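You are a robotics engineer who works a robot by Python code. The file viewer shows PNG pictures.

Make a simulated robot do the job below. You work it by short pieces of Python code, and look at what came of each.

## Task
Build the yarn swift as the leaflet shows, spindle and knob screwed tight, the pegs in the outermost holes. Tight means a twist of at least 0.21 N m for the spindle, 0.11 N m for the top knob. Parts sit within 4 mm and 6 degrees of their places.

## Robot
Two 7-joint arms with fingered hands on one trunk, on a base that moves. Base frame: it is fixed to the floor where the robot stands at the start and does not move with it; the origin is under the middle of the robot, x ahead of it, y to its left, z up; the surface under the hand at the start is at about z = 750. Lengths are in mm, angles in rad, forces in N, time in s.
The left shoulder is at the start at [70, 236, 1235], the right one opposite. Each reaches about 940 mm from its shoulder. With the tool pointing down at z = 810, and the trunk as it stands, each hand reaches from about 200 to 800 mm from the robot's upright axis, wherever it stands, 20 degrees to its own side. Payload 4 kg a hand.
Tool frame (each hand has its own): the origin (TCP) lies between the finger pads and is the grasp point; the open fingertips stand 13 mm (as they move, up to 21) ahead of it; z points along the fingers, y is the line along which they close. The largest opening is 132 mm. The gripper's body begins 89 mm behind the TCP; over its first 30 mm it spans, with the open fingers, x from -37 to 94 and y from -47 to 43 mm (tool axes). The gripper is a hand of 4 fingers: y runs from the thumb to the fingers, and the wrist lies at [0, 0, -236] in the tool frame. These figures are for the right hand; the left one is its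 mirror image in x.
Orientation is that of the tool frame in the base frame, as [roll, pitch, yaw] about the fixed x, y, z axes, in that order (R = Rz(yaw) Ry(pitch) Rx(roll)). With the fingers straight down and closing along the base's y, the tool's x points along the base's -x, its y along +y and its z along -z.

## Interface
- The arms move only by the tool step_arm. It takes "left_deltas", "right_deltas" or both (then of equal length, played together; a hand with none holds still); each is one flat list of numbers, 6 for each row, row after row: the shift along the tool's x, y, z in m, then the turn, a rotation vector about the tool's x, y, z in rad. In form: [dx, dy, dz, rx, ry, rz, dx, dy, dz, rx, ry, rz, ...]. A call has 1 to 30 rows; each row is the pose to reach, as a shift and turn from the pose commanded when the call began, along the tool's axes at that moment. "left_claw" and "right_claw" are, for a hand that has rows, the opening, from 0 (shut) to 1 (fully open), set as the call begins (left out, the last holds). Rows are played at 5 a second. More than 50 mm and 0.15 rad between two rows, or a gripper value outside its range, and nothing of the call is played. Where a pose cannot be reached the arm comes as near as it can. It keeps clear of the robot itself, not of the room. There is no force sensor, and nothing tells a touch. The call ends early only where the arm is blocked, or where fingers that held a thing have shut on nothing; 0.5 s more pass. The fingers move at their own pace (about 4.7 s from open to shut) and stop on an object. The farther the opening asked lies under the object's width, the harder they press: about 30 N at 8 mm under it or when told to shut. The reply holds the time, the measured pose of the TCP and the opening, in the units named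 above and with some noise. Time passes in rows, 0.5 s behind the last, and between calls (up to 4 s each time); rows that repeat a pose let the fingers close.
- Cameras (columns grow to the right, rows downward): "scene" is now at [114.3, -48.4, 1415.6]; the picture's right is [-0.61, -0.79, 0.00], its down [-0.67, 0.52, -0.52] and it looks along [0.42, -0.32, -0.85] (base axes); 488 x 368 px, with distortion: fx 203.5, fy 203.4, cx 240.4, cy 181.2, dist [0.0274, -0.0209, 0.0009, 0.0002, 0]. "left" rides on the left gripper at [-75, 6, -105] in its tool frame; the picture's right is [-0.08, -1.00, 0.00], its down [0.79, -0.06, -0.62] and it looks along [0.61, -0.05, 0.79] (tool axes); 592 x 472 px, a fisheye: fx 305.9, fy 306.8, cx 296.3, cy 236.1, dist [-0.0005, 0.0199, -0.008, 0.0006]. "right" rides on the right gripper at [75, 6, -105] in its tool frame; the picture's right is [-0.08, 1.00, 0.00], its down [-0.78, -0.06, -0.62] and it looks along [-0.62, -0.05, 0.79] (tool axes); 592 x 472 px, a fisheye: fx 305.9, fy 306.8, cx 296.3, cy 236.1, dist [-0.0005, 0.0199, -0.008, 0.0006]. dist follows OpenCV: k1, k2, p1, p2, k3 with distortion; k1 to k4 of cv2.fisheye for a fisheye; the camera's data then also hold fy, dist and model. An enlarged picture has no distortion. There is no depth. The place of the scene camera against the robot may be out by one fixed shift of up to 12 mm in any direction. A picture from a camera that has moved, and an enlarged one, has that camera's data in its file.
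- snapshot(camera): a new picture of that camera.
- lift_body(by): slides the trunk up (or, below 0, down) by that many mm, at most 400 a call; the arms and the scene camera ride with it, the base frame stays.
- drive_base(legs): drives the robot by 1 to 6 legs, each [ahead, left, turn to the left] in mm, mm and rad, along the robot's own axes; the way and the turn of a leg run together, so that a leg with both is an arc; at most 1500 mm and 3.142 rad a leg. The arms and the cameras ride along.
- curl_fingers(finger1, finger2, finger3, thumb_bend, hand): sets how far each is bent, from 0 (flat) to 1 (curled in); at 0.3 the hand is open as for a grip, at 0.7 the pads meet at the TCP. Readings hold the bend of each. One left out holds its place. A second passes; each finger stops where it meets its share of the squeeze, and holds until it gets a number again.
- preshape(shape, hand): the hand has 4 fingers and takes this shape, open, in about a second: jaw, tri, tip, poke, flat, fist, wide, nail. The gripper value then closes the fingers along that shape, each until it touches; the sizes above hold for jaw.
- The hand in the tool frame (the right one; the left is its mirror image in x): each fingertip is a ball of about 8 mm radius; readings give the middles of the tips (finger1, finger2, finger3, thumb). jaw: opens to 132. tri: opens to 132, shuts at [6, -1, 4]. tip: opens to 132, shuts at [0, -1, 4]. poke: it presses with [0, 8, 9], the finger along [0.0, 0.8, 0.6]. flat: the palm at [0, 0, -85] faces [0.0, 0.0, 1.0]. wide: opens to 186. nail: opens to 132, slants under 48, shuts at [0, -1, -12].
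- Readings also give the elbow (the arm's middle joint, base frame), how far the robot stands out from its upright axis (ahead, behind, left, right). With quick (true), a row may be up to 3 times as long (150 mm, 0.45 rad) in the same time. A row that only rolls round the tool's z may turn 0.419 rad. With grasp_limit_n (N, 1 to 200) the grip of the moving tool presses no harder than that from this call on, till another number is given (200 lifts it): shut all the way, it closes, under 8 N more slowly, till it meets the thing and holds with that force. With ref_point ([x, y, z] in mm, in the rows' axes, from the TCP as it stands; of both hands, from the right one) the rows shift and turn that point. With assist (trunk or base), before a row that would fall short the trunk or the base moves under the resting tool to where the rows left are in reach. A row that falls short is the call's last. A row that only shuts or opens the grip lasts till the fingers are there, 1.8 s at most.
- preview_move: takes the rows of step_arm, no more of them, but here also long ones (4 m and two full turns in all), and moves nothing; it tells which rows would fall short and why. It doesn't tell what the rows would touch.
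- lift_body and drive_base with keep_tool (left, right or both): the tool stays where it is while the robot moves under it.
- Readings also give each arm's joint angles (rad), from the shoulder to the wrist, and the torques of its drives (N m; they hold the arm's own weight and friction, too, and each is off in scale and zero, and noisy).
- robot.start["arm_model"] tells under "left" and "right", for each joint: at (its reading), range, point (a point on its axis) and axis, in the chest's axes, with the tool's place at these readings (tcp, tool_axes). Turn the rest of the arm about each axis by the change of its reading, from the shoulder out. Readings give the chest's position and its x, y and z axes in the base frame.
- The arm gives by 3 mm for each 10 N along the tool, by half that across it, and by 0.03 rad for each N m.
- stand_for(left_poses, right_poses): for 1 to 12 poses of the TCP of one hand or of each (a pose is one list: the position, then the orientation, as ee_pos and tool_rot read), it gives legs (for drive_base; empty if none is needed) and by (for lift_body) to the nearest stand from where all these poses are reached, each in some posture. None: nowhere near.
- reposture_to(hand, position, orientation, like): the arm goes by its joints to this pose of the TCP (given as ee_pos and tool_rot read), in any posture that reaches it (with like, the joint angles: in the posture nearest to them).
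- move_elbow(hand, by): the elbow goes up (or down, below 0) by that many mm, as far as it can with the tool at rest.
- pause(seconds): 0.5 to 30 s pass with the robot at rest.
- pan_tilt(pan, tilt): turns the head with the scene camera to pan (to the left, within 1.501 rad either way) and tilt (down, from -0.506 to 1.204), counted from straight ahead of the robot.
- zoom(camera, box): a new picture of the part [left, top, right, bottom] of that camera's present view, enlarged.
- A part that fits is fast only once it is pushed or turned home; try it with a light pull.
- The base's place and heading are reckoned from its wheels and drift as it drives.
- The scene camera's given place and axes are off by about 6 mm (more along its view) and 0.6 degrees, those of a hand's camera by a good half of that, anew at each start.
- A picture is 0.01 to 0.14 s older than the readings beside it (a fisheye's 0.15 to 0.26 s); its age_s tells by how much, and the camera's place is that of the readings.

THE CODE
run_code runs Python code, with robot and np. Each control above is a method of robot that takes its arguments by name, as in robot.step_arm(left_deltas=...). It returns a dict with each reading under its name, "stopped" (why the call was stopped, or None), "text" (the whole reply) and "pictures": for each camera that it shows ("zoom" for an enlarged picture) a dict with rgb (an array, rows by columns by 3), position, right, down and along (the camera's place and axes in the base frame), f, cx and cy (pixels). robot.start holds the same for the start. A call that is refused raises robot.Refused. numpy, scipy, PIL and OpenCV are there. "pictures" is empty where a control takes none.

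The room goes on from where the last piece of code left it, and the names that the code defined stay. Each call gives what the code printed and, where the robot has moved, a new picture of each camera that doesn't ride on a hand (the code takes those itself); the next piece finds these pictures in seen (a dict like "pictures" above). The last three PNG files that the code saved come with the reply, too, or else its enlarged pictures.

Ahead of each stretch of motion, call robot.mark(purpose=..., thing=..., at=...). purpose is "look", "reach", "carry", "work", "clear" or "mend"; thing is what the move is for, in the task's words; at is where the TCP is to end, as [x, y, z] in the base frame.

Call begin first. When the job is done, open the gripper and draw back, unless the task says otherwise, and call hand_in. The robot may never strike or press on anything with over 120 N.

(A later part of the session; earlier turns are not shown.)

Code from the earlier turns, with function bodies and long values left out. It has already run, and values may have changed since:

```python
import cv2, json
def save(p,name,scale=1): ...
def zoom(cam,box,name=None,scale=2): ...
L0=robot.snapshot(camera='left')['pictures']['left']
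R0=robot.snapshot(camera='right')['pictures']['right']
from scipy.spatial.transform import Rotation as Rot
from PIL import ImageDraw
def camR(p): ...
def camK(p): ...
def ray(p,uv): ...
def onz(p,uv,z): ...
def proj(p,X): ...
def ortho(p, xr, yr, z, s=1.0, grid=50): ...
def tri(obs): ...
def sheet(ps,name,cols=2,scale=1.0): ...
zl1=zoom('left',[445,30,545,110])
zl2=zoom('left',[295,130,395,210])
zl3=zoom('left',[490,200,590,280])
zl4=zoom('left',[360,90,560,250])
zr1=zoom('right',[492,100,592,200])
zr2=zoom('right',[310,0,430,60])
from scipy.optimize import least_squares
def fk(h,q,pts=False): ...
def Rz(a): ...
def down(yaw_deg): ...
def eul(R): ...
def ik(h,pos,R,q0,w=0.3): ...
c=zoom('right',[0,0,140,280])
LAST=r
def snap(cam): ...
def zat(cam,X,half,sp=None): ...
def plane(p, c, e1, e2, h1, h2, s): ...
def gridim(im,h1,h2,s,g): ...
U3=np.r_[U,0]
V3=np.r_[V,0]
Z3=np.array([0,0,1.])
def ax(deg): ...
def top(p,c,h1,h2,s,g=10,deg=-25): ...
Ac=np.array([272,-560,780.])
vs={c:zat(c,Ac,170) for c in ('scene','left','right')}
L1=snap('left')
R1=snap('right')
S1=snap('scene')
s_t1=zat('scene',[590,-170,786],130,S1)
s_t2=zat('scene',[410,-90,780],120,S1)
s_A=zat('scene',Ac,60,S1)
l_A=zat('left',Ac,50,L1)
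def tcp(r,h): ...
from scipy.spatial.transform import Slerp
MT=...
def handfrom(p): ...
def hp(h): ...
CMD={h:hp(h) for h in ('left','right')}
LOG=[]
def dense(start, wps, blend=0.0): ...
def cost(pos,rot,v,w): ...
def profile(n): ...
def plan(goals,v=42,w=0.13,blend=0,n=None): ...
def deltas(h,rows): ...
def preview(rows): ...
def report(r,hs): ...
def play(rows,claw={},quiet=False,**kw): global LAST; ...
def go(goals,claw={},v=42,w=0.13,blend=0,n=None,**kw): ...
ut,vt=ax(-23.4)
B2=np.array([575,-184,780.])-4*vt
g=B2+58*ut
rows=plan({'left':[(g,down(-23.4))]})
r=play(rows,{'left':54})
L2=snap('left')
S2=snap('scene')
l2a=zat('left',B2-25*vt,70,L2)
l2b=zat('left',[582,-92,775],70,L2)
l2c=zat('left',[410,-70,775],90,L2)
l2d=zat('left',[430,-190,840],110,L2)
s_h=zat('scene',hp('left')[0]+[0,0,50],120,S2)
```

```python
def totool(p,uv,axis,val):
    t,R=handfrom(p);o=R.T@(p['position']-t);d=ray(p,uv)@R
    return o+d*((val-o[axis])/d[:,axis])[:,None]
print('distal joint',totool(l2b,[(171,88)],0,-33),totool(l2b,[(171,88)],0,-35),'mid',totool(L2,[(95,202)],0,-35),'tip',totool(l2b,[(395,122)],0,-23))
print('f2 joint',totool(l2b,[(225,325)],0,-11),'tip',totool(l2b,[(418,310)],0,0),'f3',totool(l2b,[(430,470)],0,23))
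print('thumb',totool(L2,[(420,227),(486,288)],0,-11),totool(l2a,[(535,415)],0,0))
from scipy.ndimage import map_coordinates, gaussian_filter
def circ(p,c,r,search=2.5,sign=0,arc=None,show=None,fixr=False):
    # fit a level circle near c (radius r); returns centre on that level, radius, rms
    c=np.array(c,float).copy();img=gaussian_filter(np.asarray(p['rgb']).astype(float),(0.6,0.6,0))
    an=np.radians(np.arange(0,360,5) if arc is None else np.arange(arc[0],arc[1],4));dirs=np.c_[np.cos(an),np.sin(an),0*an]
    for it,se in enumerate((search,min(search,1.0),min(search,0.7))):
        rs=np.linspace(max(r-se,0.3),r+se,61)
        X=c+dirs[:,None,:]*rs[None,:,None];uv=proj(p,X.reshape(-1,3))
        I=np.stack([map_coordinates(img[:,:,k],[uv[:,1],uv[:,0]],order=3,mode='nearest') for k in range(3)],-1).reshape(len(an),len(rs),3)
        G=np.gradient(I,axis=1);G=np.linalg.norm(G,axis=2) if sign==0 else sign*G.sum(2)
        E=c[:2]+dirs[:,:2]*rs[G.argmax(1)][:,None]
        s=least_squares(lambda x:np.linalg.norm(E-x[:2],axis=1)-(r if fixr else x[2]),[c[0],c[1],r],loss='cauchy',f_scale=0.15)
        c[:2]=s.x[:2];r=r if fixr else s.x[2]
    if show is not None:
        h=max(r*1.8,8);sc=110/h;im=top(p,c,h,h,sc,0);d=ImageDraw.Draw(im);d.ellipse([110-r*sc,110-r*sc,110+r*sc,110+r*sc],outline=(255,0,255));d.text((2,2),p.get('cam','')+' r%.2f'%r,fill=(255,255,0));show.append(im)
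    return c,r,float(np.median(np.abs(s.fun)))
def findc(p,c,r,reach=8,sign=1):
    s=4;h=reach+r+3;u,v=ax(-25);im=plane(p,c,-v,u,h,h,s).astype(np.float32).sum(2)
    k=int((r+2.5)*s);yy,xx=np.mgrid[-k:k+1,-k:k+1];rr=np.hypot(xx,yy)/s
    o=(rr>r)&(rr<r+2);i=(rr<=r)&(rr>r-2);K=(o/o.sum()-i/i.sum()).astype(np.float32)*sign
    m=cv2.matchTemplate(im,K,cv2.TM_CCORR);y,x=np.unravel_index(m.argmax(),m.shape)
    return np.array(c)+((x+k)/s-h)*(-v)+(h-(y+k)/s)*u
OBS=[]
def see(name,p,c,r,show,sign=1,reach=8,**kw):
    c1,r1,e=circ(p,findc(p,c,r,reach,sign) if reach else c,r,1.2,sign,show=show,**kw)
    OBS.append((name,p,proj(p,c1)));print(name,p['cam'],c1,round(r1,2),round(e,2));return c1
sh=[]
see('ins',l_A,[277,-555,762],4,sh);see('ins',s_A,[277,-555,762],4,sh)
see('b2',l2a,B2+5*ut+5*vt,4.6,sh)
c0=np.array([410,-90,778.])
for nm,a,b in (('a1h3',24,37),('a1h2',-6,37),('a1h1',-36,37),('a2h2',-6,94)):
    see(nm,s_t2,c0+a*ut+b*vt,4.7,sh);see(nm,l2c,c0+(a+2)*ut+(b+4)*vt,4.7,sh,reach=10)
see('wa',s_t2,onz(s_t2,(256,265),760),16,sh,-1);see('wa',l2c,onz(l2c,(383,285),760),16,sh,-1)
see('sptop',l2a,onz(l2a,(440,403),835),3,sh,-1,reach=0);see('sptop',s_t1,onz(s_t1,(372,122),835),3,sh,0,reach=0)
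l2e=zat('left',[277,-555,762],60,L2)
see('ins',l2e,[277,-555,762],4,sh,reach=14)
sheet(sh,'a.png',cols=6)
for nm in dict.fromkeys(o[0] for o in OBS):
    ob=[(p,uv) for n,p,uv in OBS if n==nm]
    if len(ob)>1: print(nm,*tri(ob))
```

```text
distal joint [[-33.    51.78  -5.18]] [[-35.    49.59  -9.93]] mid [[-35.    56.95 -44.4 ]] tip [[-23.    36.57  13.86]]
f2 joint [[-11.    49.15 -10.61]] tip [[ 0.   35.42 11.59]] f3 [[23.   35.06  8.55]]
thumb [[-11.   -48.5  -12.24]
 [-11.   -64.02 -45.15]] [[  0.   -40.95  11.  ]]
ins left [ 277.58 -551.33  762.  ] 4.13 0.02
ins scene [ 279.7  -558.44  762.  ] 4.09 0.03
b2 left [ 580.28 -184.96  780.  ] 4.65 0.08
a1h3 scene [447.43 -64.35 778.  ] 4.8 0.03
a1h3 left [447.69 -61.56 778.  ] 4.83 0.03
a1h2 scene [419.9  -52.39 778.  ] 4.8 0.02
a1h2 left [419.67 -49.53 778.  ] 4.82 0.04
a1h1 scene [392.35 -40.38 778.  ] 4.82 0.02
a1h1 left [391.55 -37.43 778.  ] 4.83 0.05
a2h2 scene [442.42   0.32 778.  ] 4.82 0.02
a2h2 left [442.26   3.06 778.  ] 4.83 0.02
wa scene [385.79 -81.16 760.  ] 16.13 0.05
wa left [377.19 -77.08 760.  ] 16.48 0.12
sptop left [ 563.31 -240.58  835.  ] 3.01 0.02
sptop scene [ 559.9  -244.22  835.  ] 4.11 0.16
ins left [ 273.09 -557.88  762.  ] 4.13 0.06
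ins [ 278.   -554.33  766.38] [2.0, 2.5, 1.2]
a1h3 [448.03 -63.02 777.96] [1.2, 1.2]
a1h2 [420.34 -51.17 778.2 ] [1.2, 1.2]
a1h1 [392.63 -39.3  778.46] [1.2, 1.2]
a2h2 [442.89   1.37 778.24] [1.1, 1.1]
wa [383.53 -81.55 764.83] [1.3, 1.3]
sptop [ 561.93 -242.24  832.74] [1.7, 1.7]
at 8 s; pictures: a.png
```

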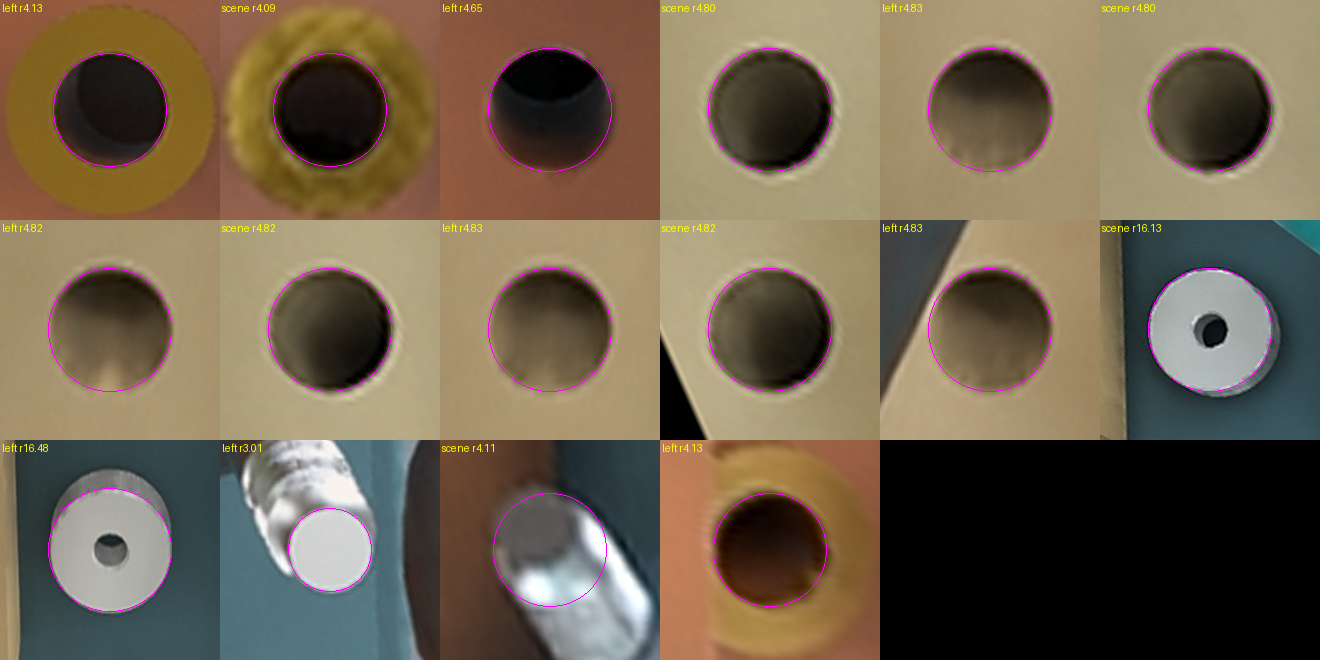

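```python
OBS=[o for o in OBS if not(o[0]=='sptop' and o[1]['cam']=='scene')]
zr3=c
for p in (zl1,zl2,zl3,zl4,L0): p['cam']='left';p['old']=1
for p in (zr1,zr2,zr3,R0): p['cam']='right';p['old']=1
sh=[]
def seepx(nm,p,uv,z,r,sign=1,reach=2,**kw): return see(nm,p,onz(p,uv,z),r,sh,sign,reach,**kw)
seepx('a1h3',zl2,(253,63),779,4.8);seepx('a1h2',zl2,(180,184),779,4.8);seepx('a1h1',zl2,(114,294),779,4.8)
seepx('wa',zl2,(278,318),765,16,-1,0);seepx('b2',zl1,(77,277),785,4.6);seepx('a1c',zl4,(107,28),770,4.4)
seepx('ins',zl3,(293,322),765,4.1);seepx('ins',zr3,(506,226),765,4.1)
seepx('b2',zr1,(160,505),785,4.6);seepx('a1c',zr1,(278,479),770,4.4);seepx('a2c',zr1,(371,517),779,4.4)
seepx('a1c',s_t1,(159,266),770,4.4);seepx('a2c',s_t1,(35,261),779,4.4)
seepx('a1f3',s_t1,(229,44),779,4.8);seepx('a2f3',s_t1,(124,48),779,4.8);seepx('a2f2',s_t1,(141,8),779,4.8)
l2f=zoom('left',[130,0,240,100]);l2f['cam']='left'
for nm,uv in (('a1f3',(215,53)),('a2f3',(150,58)),('a2f2',(149,22)),('a1f2',(215,17))): see(nm,l2f,onz(L2,uv,779),4.8,sh,reach=3)
l1b=zoom('left',[0,150,100,270]) if False else None
seepx('a2h1',l2c,(88,319),779,4.8)
sheet(sh,'a.png',cols=7)
DIST=[('a1h3','a1h2',30),('a1h2','a1h1',30),('a2f3','a2f2',30),('a1f3','a1f2',30),('a2h2','a2h1',30)]
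LEVEL=[['a1h3','a1h2','a1h1','a2h2','a2h1','a2c','a1f3','a2f3','a2f2','a1f2','a2h3']]
CAL={k:np.zeros(6) for k in ('left','right','scene')}
def ba(verbose=True,sig=0.25):
    global PT
    names=list(dict.fromkeys(o[0] for o in OBS));ix={n:i for i,n in enumerate(names)};cams=['left','right','scene']
    O=np.array([p['position'] for n,p,uv in OBS],float);Rc=np.array([camR(p) for n,p,uv in OBS]);Dw=np.array([ray(p,uv)[0] for n,p,uv in OBS])
    Dc=np.einsum('nji,nj->ni',Rc,Dw);ci=np.array([cams.index(p['cam']) for n,p,uv in OBS]);old=np.array([p.get('old',0) for n,p,uv in OBS]);ni=np.array([ix[o[0]] for o in OBS])
    X0=np.array([next(onz(p,uv,780) for n,p,uv in OBS if n==nm) for nm in names])
    def res(x,raw=False):
        C=x[:18].reshape(3,6);od=x[18:21];X=x[21:].reshape(-1,3)
        o=O+np.einsum('nij,nj->ni',Rc,C[ci,:3]);d=np.einsum('nij,nj->ni',Rc,Rot.from_rotvec(np.radians(C[ci,3:])).apply(Dc))
        Xo=X[ni].copy();Xo[old==1]=Xo[old==1]@Rz(np.radians(od[2])).T+[od[0],od[1],0]
        e=Xo-o;dist=(e*d).sum(1);e=e-d*dist[:,None]
        if raw: return e
        w=1/np.hypot(sig,dist*0.0006)
        r=[(e*w[:,None]).ravel(),(C[:2]/[2.5,2.5,3,.25,.25,.25]).ravel(),C[2]/[8,8,10,.5,.5,.5],od/[10,10,1],(X[:,2]-780)/500]
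        r.append([(np.linalg.norm(X[ix[a]]-X[ix[b]])-l)/0.08 for a,b,l in DIST if a in ix and b in ix])
        for Lv in LEVEL:
            zz=np.array([X[ix[n],2] for n in Lv if n in ix]);r.append((zz-zz.mean())/0.1)
        return np.concatenate(r)
    s=least_squares(res,np.r_[np.zeros(21),X0.ravel()]);sd=np.sqrt(np.diag(np.linalg.inv(s.jac.T@s.jac)))
    for i,k in enumerate(cams): CAL[k]=s.x[6*i:6*i+6];print(k,CAL[k],'+-',sd[6*i:6*i+6], ('tool',MT[k][1]@CAL[k][:3]) if k in MT else '')
    print('odo',s.x[18:21],'cost',s.cost,len(OBS))
    PT={n:s.x[21+3*i:24+3*i] for n,i in ix.items()};e=res(s.x,True)
    if verbose:
        for n,i in ix.items(): print(n,PT[n],sd[21+3*i:24+3*i],' '.join('%s%s:%.1f'%(OBS[j][1]['cam'][0],'0'*old[j],np.linalg.norm(e[j])) for j in np.where(ni==i)[0]))
ba()
```

```text
a1h3 left [445.72 -62.12 779.  ] 4.83 0.02
a1h2 left [418.   -50.28 779.  ] 4.83 0.02
a1h1 left [390.26 -38.43 779.  ] 4.83 0.02
wa left [380.88 -80.89 765.  ] 16.09 0.05
b2 left [ 578.08 -184.11  785.  ] 4.68 0.07
a1c left [ 574.67 -117.16  770.  ] 4.36 0.02
ins left [ 273.23 -559.28  765.  ] 4.08 0.07
ins right [ 272.95 -548.46  765.  ] 3.99 0.03
b2 right [ 571.69 -182.96  785.  ] 4.56 0.05
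a1c right [ 569.77 -112.17  770.  ] 4.42 0.03
a2c right [592.48 -59.08 779.  ] 4.43 0.04
a1c scene [ 575.03 -120.46  770.  ] 4.38 0.02
a2c scene [597.64 -67.93 779.  ] 4.37 0.05
a1f3 scene [ 702.49 -175.89  779.  ] 4.72 0.04
a2f3 scene [ 724.87 -123.45  779.  ] 4.75 0.04
a2f2 scene [ 752.07 -135.34  779.  ] 4.76 0.04
a1f3 left [ 705.87 -173.01  779.  ] 4.77 0.02
a2f3 left [ 728.01 -121.26  779.  ] 4.76 0.02
a2f2 left [ 755.18 -133.05  779.  ] 4.76 0.02
a1f2 left [ 733.08 -184.73  779.  ] 4.76 0.02
a2h1 left [415.39  14.21 779.  ] 4.82 0.02
left [-1.03  0.64 -0.21  0.31 -0.26 -0.08] +- [1.87 1.99 2.1  0.13 0.15 0.1 ] ('tool', array([ 0.45,  1.  , -0.56]))
right [-0.95  2.12  2.47 -0.15 -0.26  0.15] +- [1.96 2.03 2.09 0.23 0.17 0.15] ('tool', array([-3.11, -1.2 ,  0.64]))
scene [-5.2   6.25  1.75  0.38 -0.07  0.21] +- [3.98 3.08 2.85 0.19 0.26 0.16] 
odo [-3.5   0.98 -0.06] cost 10.745314932038317 36
ins [ 280.84 -550.66  764.11] [1.87 1.84 2.32] l:0.1 s:0.2 l:0.9 l0:1.2 r0:0.0
b2 [ 582.81 -183.4   781.54] [1.81 1.69 2.14] l:0.1 l0:0.2 r0:0.1
a1h3 [450.2  -59.78 778.14] [1.73 1.56 2.29] s:0.0 l:0.2 l0:0.2
a1h2 [422.62 -47.93 778.15] [1.72 1.54 2.29] s:0.0 l:0.1 l0:0.1
a1h1 [395.06 -36.08 778.16] [1.72 1.52 2.29] s:0.1 l:0.2 l0:0.2
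a2h2 [444.99   4.59 778.15] [1.72 1.58 2.3 ] s:0.3 l:0.0
wa [385.99 -78.24 764.63] [1.73 1.52 2.31] s:0.1 l:0.1 l0:0.1
sptop [ 526.22 -239.27  780.  ] [350.35   4.9  500.  ] l:0.0
a1c [ 579.53 -115.16  768.68] [1.8  1.72 2.27] l0:0.0 r0:0.1 s:0.1
a2c [601.96 -62.83 778.15] [1.88 1.81 2.3 ] r0:0.1 s:0.1
a1f3 [ 707.53 -170.86  778.15] [1.95 1.79 2.3 ] s:0.2 l:0.1
a2f3 [ 729.96 -118.61  778.15] [1.96 1.81 2.3 ] s:0.2 l:0.1
a2f2 [ 757.48 -130.54  778.15] [1.96 1.84 2.3 ] s:0.3 l:0.1
a1f2 [ 735.08 -182.73  778.15] [1.96 1.81 2.3 ] l:0.1
a2h1 [417.43  16.45 778.16] [1.71 1.59 2.3 ] l:0.2
at 8 s; pictures: a.png
```

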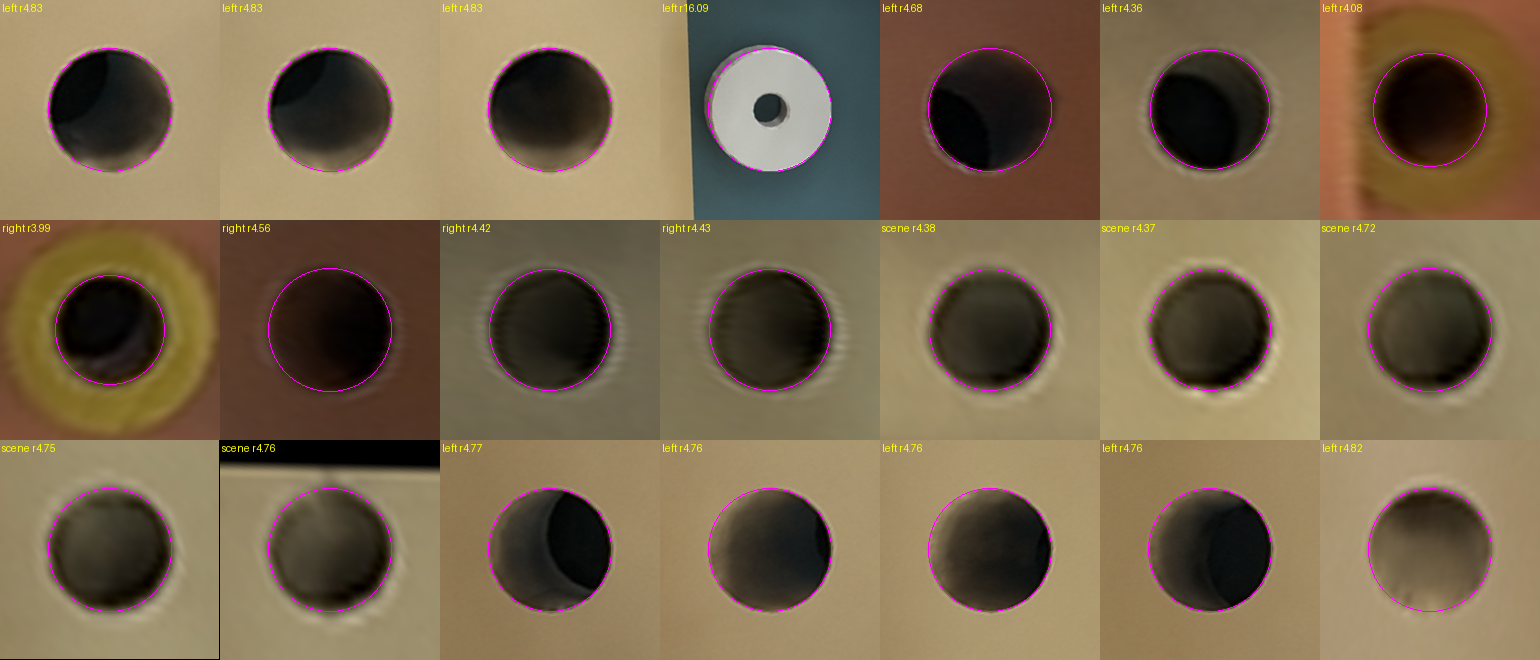

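```python
def cal(p):
    q=dict(p);R=camR(p);C_=CAL[p['cam']];q['position']=np.array(p['position'])+R@C_[:3];R=R@Rot.from_rotvec(np.radians(C_[3:])).as_matrix()
    q['right'],q['down'],q['along']=R.T;return q
def rot(axis,deg): return Rot.from_rotvec(np.array(axis,float)/np.linalg.norm(axis)*np.radians(deg)).as_matrix()
def resync(h): CMD[h]=hp(h)   # count on from the measured pose
resync('left');resync('right')
RR=rot(U3,25)@down(65)
gR=PT['ins']-150*V3;gR[2]=835
gL=PT['b2']+58*ut;gL[2]=822
rows=plan({'left':[(gL,down(-23.3))],'right':[(gR,RR)]})
print(len(rows['left']));preview(rows)
def toch(r,p,R): 
    Rc=np.array(r['chest axes']).T;return Rc.T@(p-np.array(r['chest position'])),Rc.T@R
print(ik('right',*toch(LAST,gR,RR),np.array(LAST['right_joint angles'])))
robot.mark(purpose='reach',thing='second base bar (left hand), first base bar (right hand)',at=[float(gL[0]),float(gL[1]),781.])
r=play(rows,{'left':50,'right':75})
L3=snap('left');R3=snap('right')
r3a=zat('right',PT['ins'],40,R3);l3a=zat('left',PT['b2']-25*vt,70,L3)
sheet([L3,R3,l3a,r3a],'a.png')
```

```text
17
right hand would fall short: row 15, 16, 17 (row 15: joint 1, 2 at its end (1 is at the shoulder); short by 26.0 mm and 0.087 rad; another posture of the arm reaches the last pose; with assist the robot looks for a place from which the rows are in reach)
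left fingertips at the last pose, as now bent (base frame): [[671.0, -182.0, 817.0], [650.0, -173.0, 817.0], [629.0, -163.0, 817.0], [622.0, -239.0, 819.0]]
right fingertips at the last pose, as now bent (base frame): [[144.0, -672.0, 820.0], [153.0, -653.0, 830.0], [162.0, -634.0, 839.0], [288.0, -717.0, 831.0]]
(array([-1.15,  2.57,  0.62,  1.83, -0.39,  0.4 , -0.6 ]), np.float64(53.171068314249155))
left at [ 635.14 -207.27  831.13] err [-0.9  -0.84  9.13] rot err deg [-0.32  0.13 -0.21] gap 50.9
   q [1.77, 1.134, -2.204, 1.367, -1.14, 0.182, -2.552] tq [17.79, -4.33, 6.1, -1.52, -0.04, -0.01, 0.09]
   tips [[-23.1, 33.3, 5.3], [-0.5, 32.6, 4.9], [22.7, 32.8, 4.5], [-0.4, -34.5, 3.1]]
right at [ 173.53 -718.99  857.49] err [-43.92 -32.38  22.49] rot err deg [ -0.77   3.15 -13.34] gap 75.6
   q [-1.161, 2.567, 0.618, 1.775, -0.464, 0.426, -0.426] tq [18.74, 2.65, 5.61, -1.22, 0.75, 0.18, 0.11]
   tips [[23.1, 45.8, 5.1], [0.0, 45.9, 5.0], [-22.9, 44.7, 4.7], [0.4, -46.6, 3.5]]
at 12 s; pictures: scene, a.png
```

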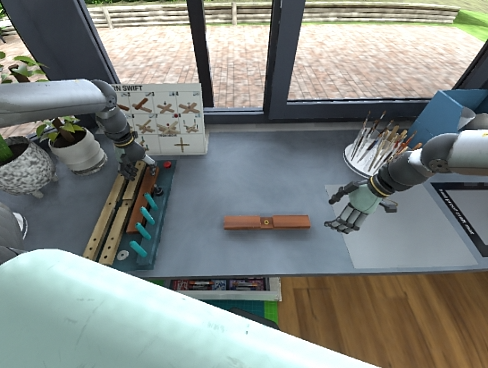

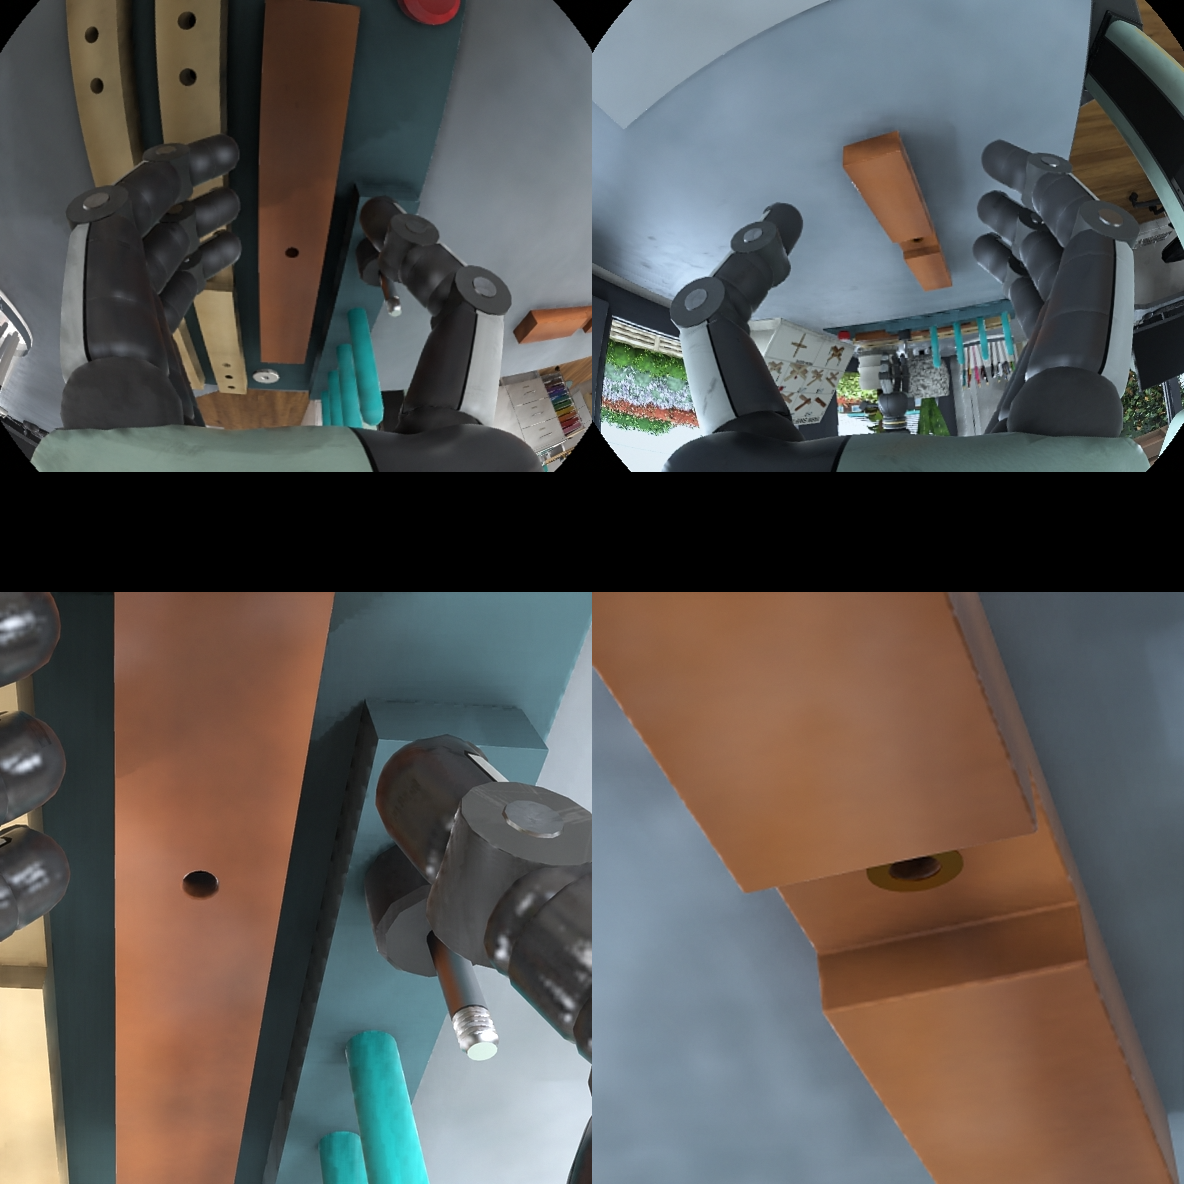

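```python
print(LAST['text'])
qn=np.array(LAST['right_joint angles'])
for seed in ([1.3,0.6,-1.7,1.8,-0.6,0.2,-0.8],[1.9,0.6,-2.4,1.8,-0.4,0.4,-0.6],[0.9,0.6,-1.2,1.8,-0.4,0.0,-0.8]):
    qg,e=ik('right',*toch(LAST,gR,RR),np.array(seed));print(qg,e,fk('right',qg,True)[2][3])
    Rc=np.array(LAST['chest axes']).T
    for s in np.linspace(0,1,6):
        p,R=fk('right',qn+(qg-qn)*s);print('   ',Rc@p+LAST['chest position'],(Rc@R)[:,2])
sh=[]
see('b2',l3a,PT['b2'],4.6,sh)
see('sptop',l3a,onz(l3a,(482,458),833),3,sh,-1,reach=0)
for nm in ('a1f3','a2f3','a2f2','a1f2','a1h1','a1h3'): see(nm,zat('left',PT[nm],15,L3),PT[nm],4.8,sh)
sheet(sh,'a.png',cols=4)
r3b=zat('right',PT['ins']-80*V3,100,R3)
Ac=PT['ins']+[0,0,12]
sheet([top(cal(p),Ac,180,40,4,10) for p in (vs['scene'],vs['left'],vs['right'],r3b)],'b.png',cols=1)
```

```text
clock: 12.0
left_ee_pos: [635.3, -206.7, 831.0]
left_tool_rot: [-3.136, 0.002, 2.733]
left_finger_gap: 50.9
left_shape: jaw
left_bend: [0.55, 0.55, 0.55, 0.55]
left_fingertips: [[-23.1, 33.3, 5.3], [-0.5, 32.6, 4.9], [22.7, 32.8, 4.5], [-0.4, -34.5, 3.1]]
left_joint angles: [1.77, 1.134, -2.204, 1.367, -1.14, 0.182, -2.552]
left_joint torques: [17.79, -4.33, 6.1, -1.52, -0.04, -0.01, 0.09]
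left_elbow: [445.8, -27.5, 1247.7]
right_ee_pos: [171.9, -719.3, 859.0]
right_tool_rot: [3.098, 0.396, -2.258]
right_finger_gap: 75.6
right_shape: jaw
right_bend: [0.47, 0.47, 0.47, 0.47]
right_fingertips: [[23.1, 45.8, 5.1], [0.0, 45.9, 5.0], [-22.9, 44.7, 4.7], [0.4, -46.6, 3.5]]
right_joint angles: [-1.161, 2.567, 0.618, 1.775, -0.464, 0.426, -0.426]
right_joint torques: [18.74, 2.65, 5.61, -1.22, 0.75, 0.18, 0.11]
right_elbow: [-116.5, -796.5, 1330.7]
right hand out of reach, approached as far as the arm can: row 15 (row 15: joint 1, 2 at its end (1 is at the shoulder); short by 26.0 mm and 0.105 rad)
left joints allow a turn about the tool's z of: [0.524, -5.585]
right joints allow a turn about the tool's z of: [3.316, -2.443]
trunk travel left (down, up): [-714.0, 226.0]
robot x, y, heading: [-92.0, -253.2, -0.759]
stands out: [596.0, 289.0, 609.0, 498.0]
chest position: [-101.8, -253.8, 1234.6]
chest axes: [[0.728, -0.6855, 0.002], [0.6855, 0.728, 0.0045], [-0.0046, -0.0019, 1.0]]
head pan, tilt: [0.302, 0.901]
[ 1.54  0.6  -1.88  1.55 -0.98  0.33 -0.9 ] 0.00031111800618926865 [ 370.54 -407.09  -18.83]
    [ 171.24 -716.47  858.91] [ 0.21  0.32 -0.92]
    [ -15.35 -957.74  940.15] [ 0.32 -0.03 -0.95]
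    [-128.48 -966.74  886.52] [ 0.45 -0.03 -0.89]
    [ -24.54 -864.67  796.16] [ 0.59  0.22 -0.78]
    [ 143.02 -733.87  795.71] [ 0.49  0.49 -0.72]
    [ 217.44 -686.57  834.97] [ 0.18  0.38 -0.91]
[ 1.85  0.45 -2.44  1.62 -0.46  0.5  -0.62] 0.00018111234358121156 [ 383.98 -366.76   66.01]
    [ 171.24 -716.47  858.91] [ 0.21  0.32 -0.92]
    [ -26.55 -954.57  936.03] [ 0.38 -0.01 -0.92]
    [ -98.27 -934.45  862.5 ] [ 0.6   0.03 -0.8 ]
    [  61.95 -797.23  795.56] [ 0.73  0.33 -0.59]
    [ 203.71 -648.62  812.9 ] [ 0.52  0.62 -0.59]
    [ 217.44 -686.57  834.97] [ 0.18  0.38 -0.91]
[ 1.32  0.62 -1.53  1.5  -1.23  0.18 -1.03] 0.0005819628662314425 [ 360.75 -409.99  -71.72]
    [ 171.24 -716.47  858.91] [ 0.21  0.32 -0.92]
    [  -6.95 -960.31  939.87] [ 0.3  -0.05 -0.95]
    [-136.58 -983.29  895.3 ] [ 0.38 -0.07 -0.92]
    [ -62.29 -893.63  797.65] [ 0.51  0.16 -0.85]
    [ 109.57 -768.75  784.95] [ 0.45  0.42 -0.78]
    [ 217.44 -686.57  834.97] [ 0.18  0.38 -0.91]
b2 left [ 579.32 -185.25  781.54] 4.63 0.05
sptop left [ 557.61 -241.32  833.  ] 3.11 0.02
a1f3 left [ 705.35 -172.83  778.15] 4.84 0.02
a2f3 left [ 727.78 -120.51  778.15] 4.82 0.02
a2f2 left [ 755.26 -132.45  778.15] 4.82 0.02
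a1f2 left [ 732.9  -184.7   778.15] 4.83 0.02
a1h1 left [386.97 -35.61 778.16] 4.93 0.05
a1h3 left [444.09 -60.14 778.14] 4.93 0.04
at 12 s; pictures: a.png, b.png
```

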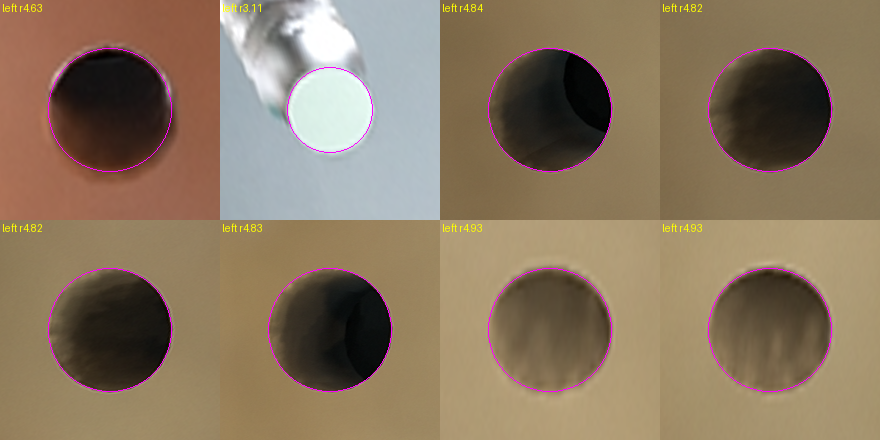

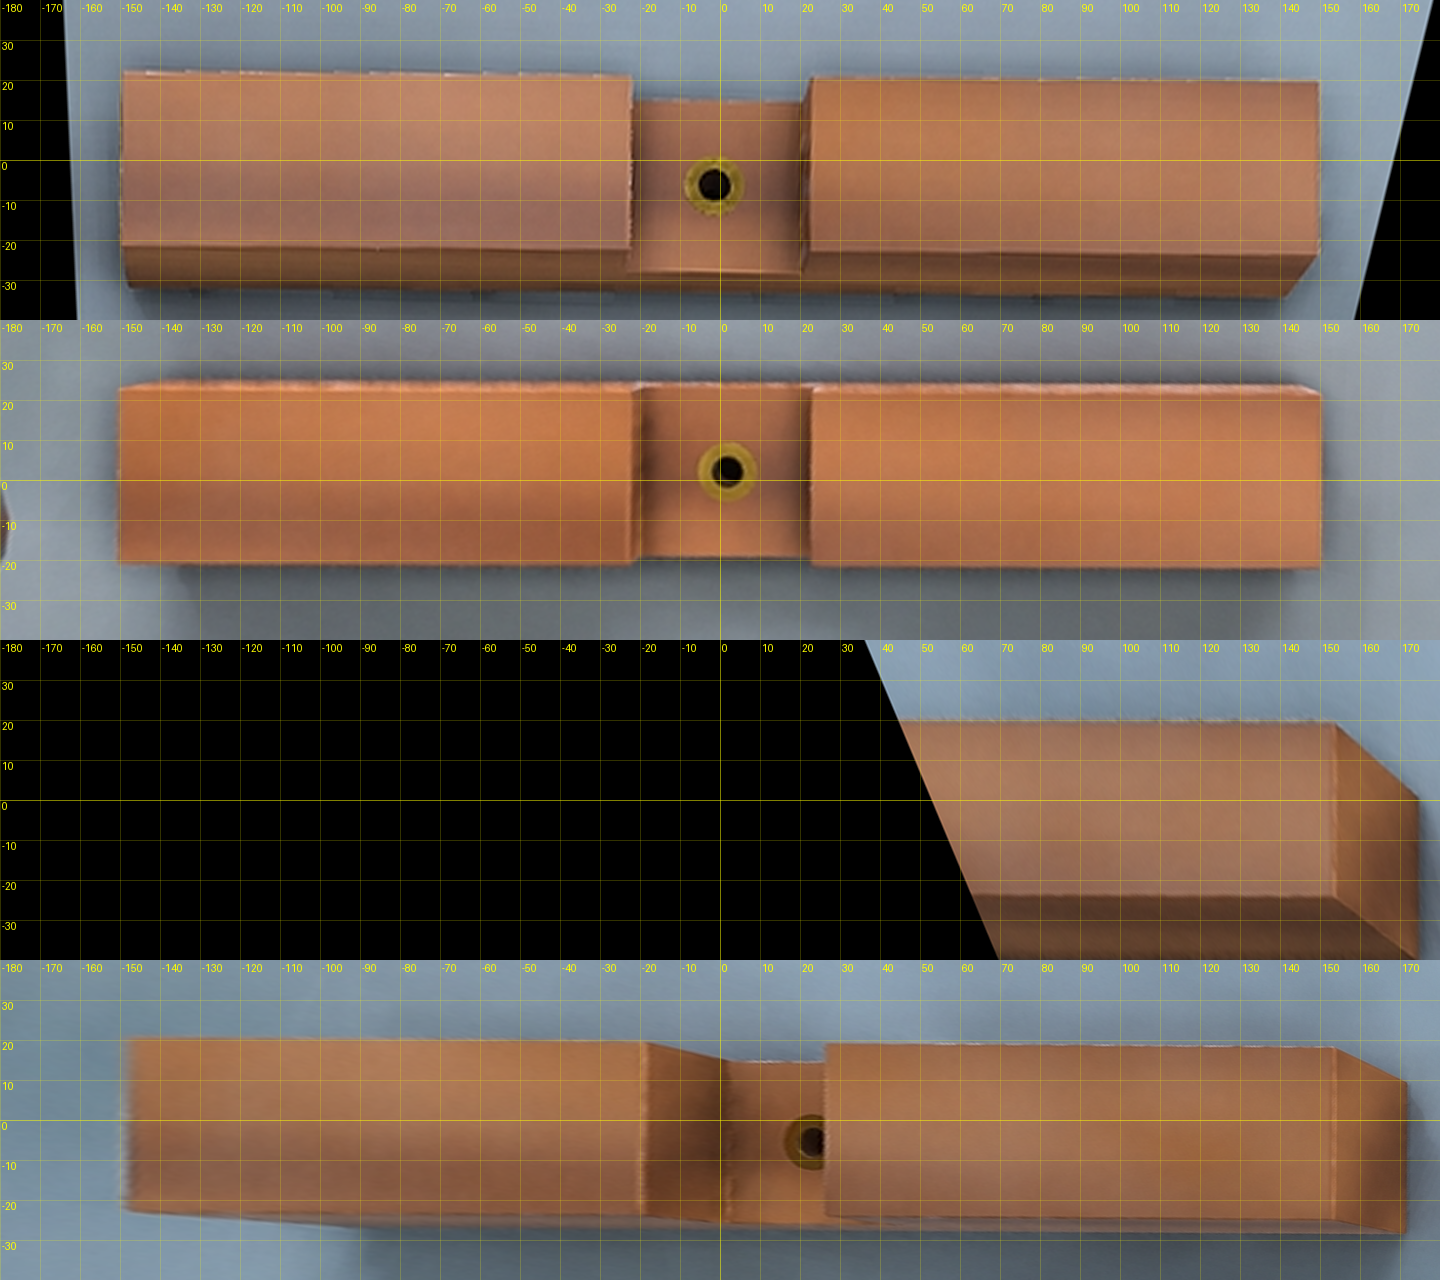

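```python
gR2=PT['ins']-140*V3;gR2[2]=885
robot.mark(purpose='reach',thing='first base bar, with the right arm in a posture that reaches it',at=[float(x) for x in gR2])
try:
    r=robot.reposture_to(hand='right',position=[float(x) for x in gR2],orientation=[float(x) for x in eul(RR)],like=[1.54,0.65,-1.88,1.6,-0.98,0.35,-0.9]);LAST=r
    CMD['right']=(gR2,RR);print(r['text']);report(r,['right'])
except robot.Refused as e: print('refused',e)
def edge(p,A,B,search=0.8,sign=0,nrm=None):
    # straight edge near A-B, searched along nrm (level by default); returns the two corrected ends
    A=np.array(A,float);B=np.array(B,float);t=(B-A)/np.linalg.norm(B-A);n=np.cross(Z3,t) if nrm is None else nrm
    img=gaussian_filter(np.asarray(p['rgb']).astype(float),(0.6,0.6,0))
    ss=np.linspace(0,1,120);os_=np.linspace(-search,search,61)
    X=A+ss[:,None,None]*(B-A)+os_[None,:,None]*n;uv=proj(p,X.reshape(-1,3))
    I=np.stack([map_coordinates(img[:,:,k],[uv[:,1],uv[:,0]],order=3,mode='nearest') for k in range(3)],-1).reshape(20,6,61,3).mean(1);s2=ss.reshape(20,6).mean(1)
    G=np.gradient(I,axis=1);G=np.linalg.norm(G,axis=2) if sign==0 else sign*G.sum(2);o=os_[G.argmax(1)]
    s=least_squares(lambda x:x[0]+(x[1]-x[0])*s2-o,[np.median(o)]*2,loss='cauchy',f_scale=0.1)
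    return A+n*s.x[0],B+n*s.x[1]
def addpx(nm,p,px,c0,h1,h2,s,deg=-25):
    u,v=ax(deg);X=c0-(px[0]/s-h1)*v+(h2-px[1]/s)*u;OBS.append((nm,p,proj(cal(p),X)))
for p,d_ in ((vs['scene'],dict(RF=(1319,81),RN=(1319,253),LF=(123,72),LN=(121,244),nRF=(811,78),nRN=(810,250))),
             (vs['left'],dict(RF=(1321,74),RN=(1321,248),LF=(118,69),LN=(118,243),nRN=(811,246),nRF=(812,72))),
             (vs['right'],dict(RF=(1335,82),RN=(1335,257))),(r3b,dict(RF=(1334,88),RN=(1334,260),nRF=(826,84),nRN=(826,256)))):
    for nm,px in d_.items(): addpx(nm,p,px,Ac,180,40,4)
R4=snap('right');sh=[]
see('ins',zat('right',PT['ins'],25,R4),PT['ins'],4.05,sh)
r4b=zat('right',PT['ins']-40*V3,150,R4)
sheet([R4]+sh,'a.png')
ba()
sheet([top(cal(p),PT['ins']+[0,0,12],180,40,4,10) for p in (vs['scene'],vs['left'],r3b,r4b)],'b.png',cols=1)
```

```text
clock: 18.6
left_ee_pos: [635.3, -206.7, 830.9]
left_tool_rot: [-3.136, 0.0, 2.733]
left_finger_gap: 50.9
left_shape: jaw
left_bend: [0.55, 0.55, 0.55, 0.55]
left_fingertips: [[-23.1, 33.3, 5.3], [-0.5, 32.6, 4.9], [22.7, 32.8, 4.5], [-0.4, -34.5, 3.1]]
left_joint angles: [1.77, 1.134, -2.206, 1.368, -1.14, 0.182, -2.552]
left_joint torques: [17.15, -4.63, 5.6, -1.9, 0.02, -0.02, 0.14]
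left_elbow: [445.8, -27.5, 1247.7]
right_ee_pos: [222.4, -677.8, 885.7]
right_tool_rot: [-3.141, 0.435, -2.008]
right_finger_gap: 75.6
right_shape: jaw
right_bend: [0.47, 0.47, 0.47, 0.47]
right_fingertips: [[23.1, 45.8, 5.1], [0.0, 45.9, 5.0], [-22.9, 44.7, 4.7], [0.4, -46.6, 3.5]]
right_joint angles: [1.595, 0.623, -1.805, 1.628, -1.068, 0.339, -0.836]
right_joint torques: [20.12, 0.33, 7.66, 0.46, 0.55, 0.29, 0.13]
right_elbow: [-109.6, -808.0, 1236.1]
trunk travel left (down, up): [-714.0, 226.0]
robot x, y, heading: [-92.0, -253.2, -0.759]
stands out: [612.0, 289.0, 609.0, 496.0]
chest position: [-101.5, -253.7, 1234.9]
chest axes: [[0.728, -0.6856, 0.002], [0.6856, 0.728, 0.0043], [-0.0044, -0.0018, 1.0]]
head pan, tilt: [0.302, 0.901]
right at [ 221.97 -677.02  884.73] err [ 0.3   0.53 -0.27] rot err deg [-0.08 -0.03 -0.06] gap 75.6
   q [1.595, 0.623, -1.805, 1.628, -1.068, 0.339, -0.836] tq [20.12, 0.33, 7.66, 0.46, 0.55, 0.29, 0.13]
   tips [[23.1, 45.8, 5.1], [0.0, 45.9, 5.0], [-22.9, 44.7, 4.7], [0.4, -46.6, 3.5]]
ins right [ 274.42 -552.96  764.11] 4.1 0.02
left [-1.27 -1.65  1.41  0.01 -0.05  0.14] +- [0.78 1.1  1.84 0.07 0.07 0.05] ('tool', array([-0.33,  1.3 ,  2.13]))
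right [-1.6   2.69  1.15 -0.02 -0.35  0.07] +- [1.16 1.66 1.49 0.19 0.11 0.11] ('tool', array([-2.69, -1.82, -0.75]))
scene [-2.19  3.43  3.24  0.11 -0.13  0.37] +- [2.56 2.6  1.81 0.16 0.17 0.07] 
odo [-4.38  0.12  0.06] cost 38.11443209292245 63
ins [ 279.1  -551.82  765.22] [0.57 0.79 1.78] l:0.2 s:0.3 l:1.3 l0:1.9 r0:0.1 r:0.1
b2 [ 582.36 -184.66  781.44] [0.79 0.73 1.8 ] l:0.5 l0:0.1 r0:0.2 l:0.4
a1h3 [450.43 -61.47 778.12] [0.82 0.72 1.84] s:0.1 l:0.6 l0:0.3 l:0.8
a1h2 [422.96 -49.41 778.09] [0.82 0.73 1.84] s:0.1 l:0.4 l0:0.1
a1h1 [395.33 -37.68 778.17] [0.83 0.71 1.84] s:0.2 l:0.3 l0:0.3 l:1.1
a2h2 [445.83   2.61 778.1 ] [0.89 0.77 1.84] s:0.6 l:0.3
wa [386.22 -79.59 764.44] [0.83 0.72 1.86] s:0.1 l:0.2 l0:0.2
sptop [ 566.85 -239.37  836.76] [1.15 0.77 2.01] l:0.1 l:0.1
a1c [ 578.97 -116.86  768.62] [0.86 0.81 1.84] l0:0.1 r0:0.1 s:0.4
a2c [601.46 -64.8  778.12] [1.   1.01 1.84] r0:0.1 s:0.2
a1f3 [ 706.3  -172.59  778.11] [0.87 0.83 1.84] s:0.7 l:0.5 l:0.1
a2f3 [ 728.52 -121.02  778.11] [0.88 0.87 1.84] s:0.3 l:0.4 l:0.1
a2f2 [ 755.97 -133.02  778.11] [0.87 0.89 1.84] s:0.2 l:0.1 l:0.3
a1f2 [ 733.81 -184.45  778.11] [0.86 0.84 1.84] l:0.2 l:0.4
a2h1 [418.26  14.43 778.11] [0.89 0.8  1.84] l:0.1
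RF [ 234.88 -696.77  773.66] [0.6  0.86 1.78] s:0.2 l:0.2 r:0.2 r:0.1
RN [ 195.27 -678.24  773.66] [0.6  0.86 1.78] s:0.5 l:0.1 r:0.0 r:0.1
LF [ 362.81 -426.26  775.85] [0.78 0.94 2.01] s:0.0 l:0.0
LN [ 323.87 -407.77  775.93] [0.73 0.95 2.  ] s:0.3 l:0.1
nRF [ 289.19 -581.61  774.6 ] [0.63 0.87 1.84] s:0.2 l:0.0 r:0.1
nRN [ 249.97 -563.01  774.51] [0.63 0.88 1.83] s:0.3 l:0.1 r:0.1
at 19 s; pictures: scene, a.png, b.png
```

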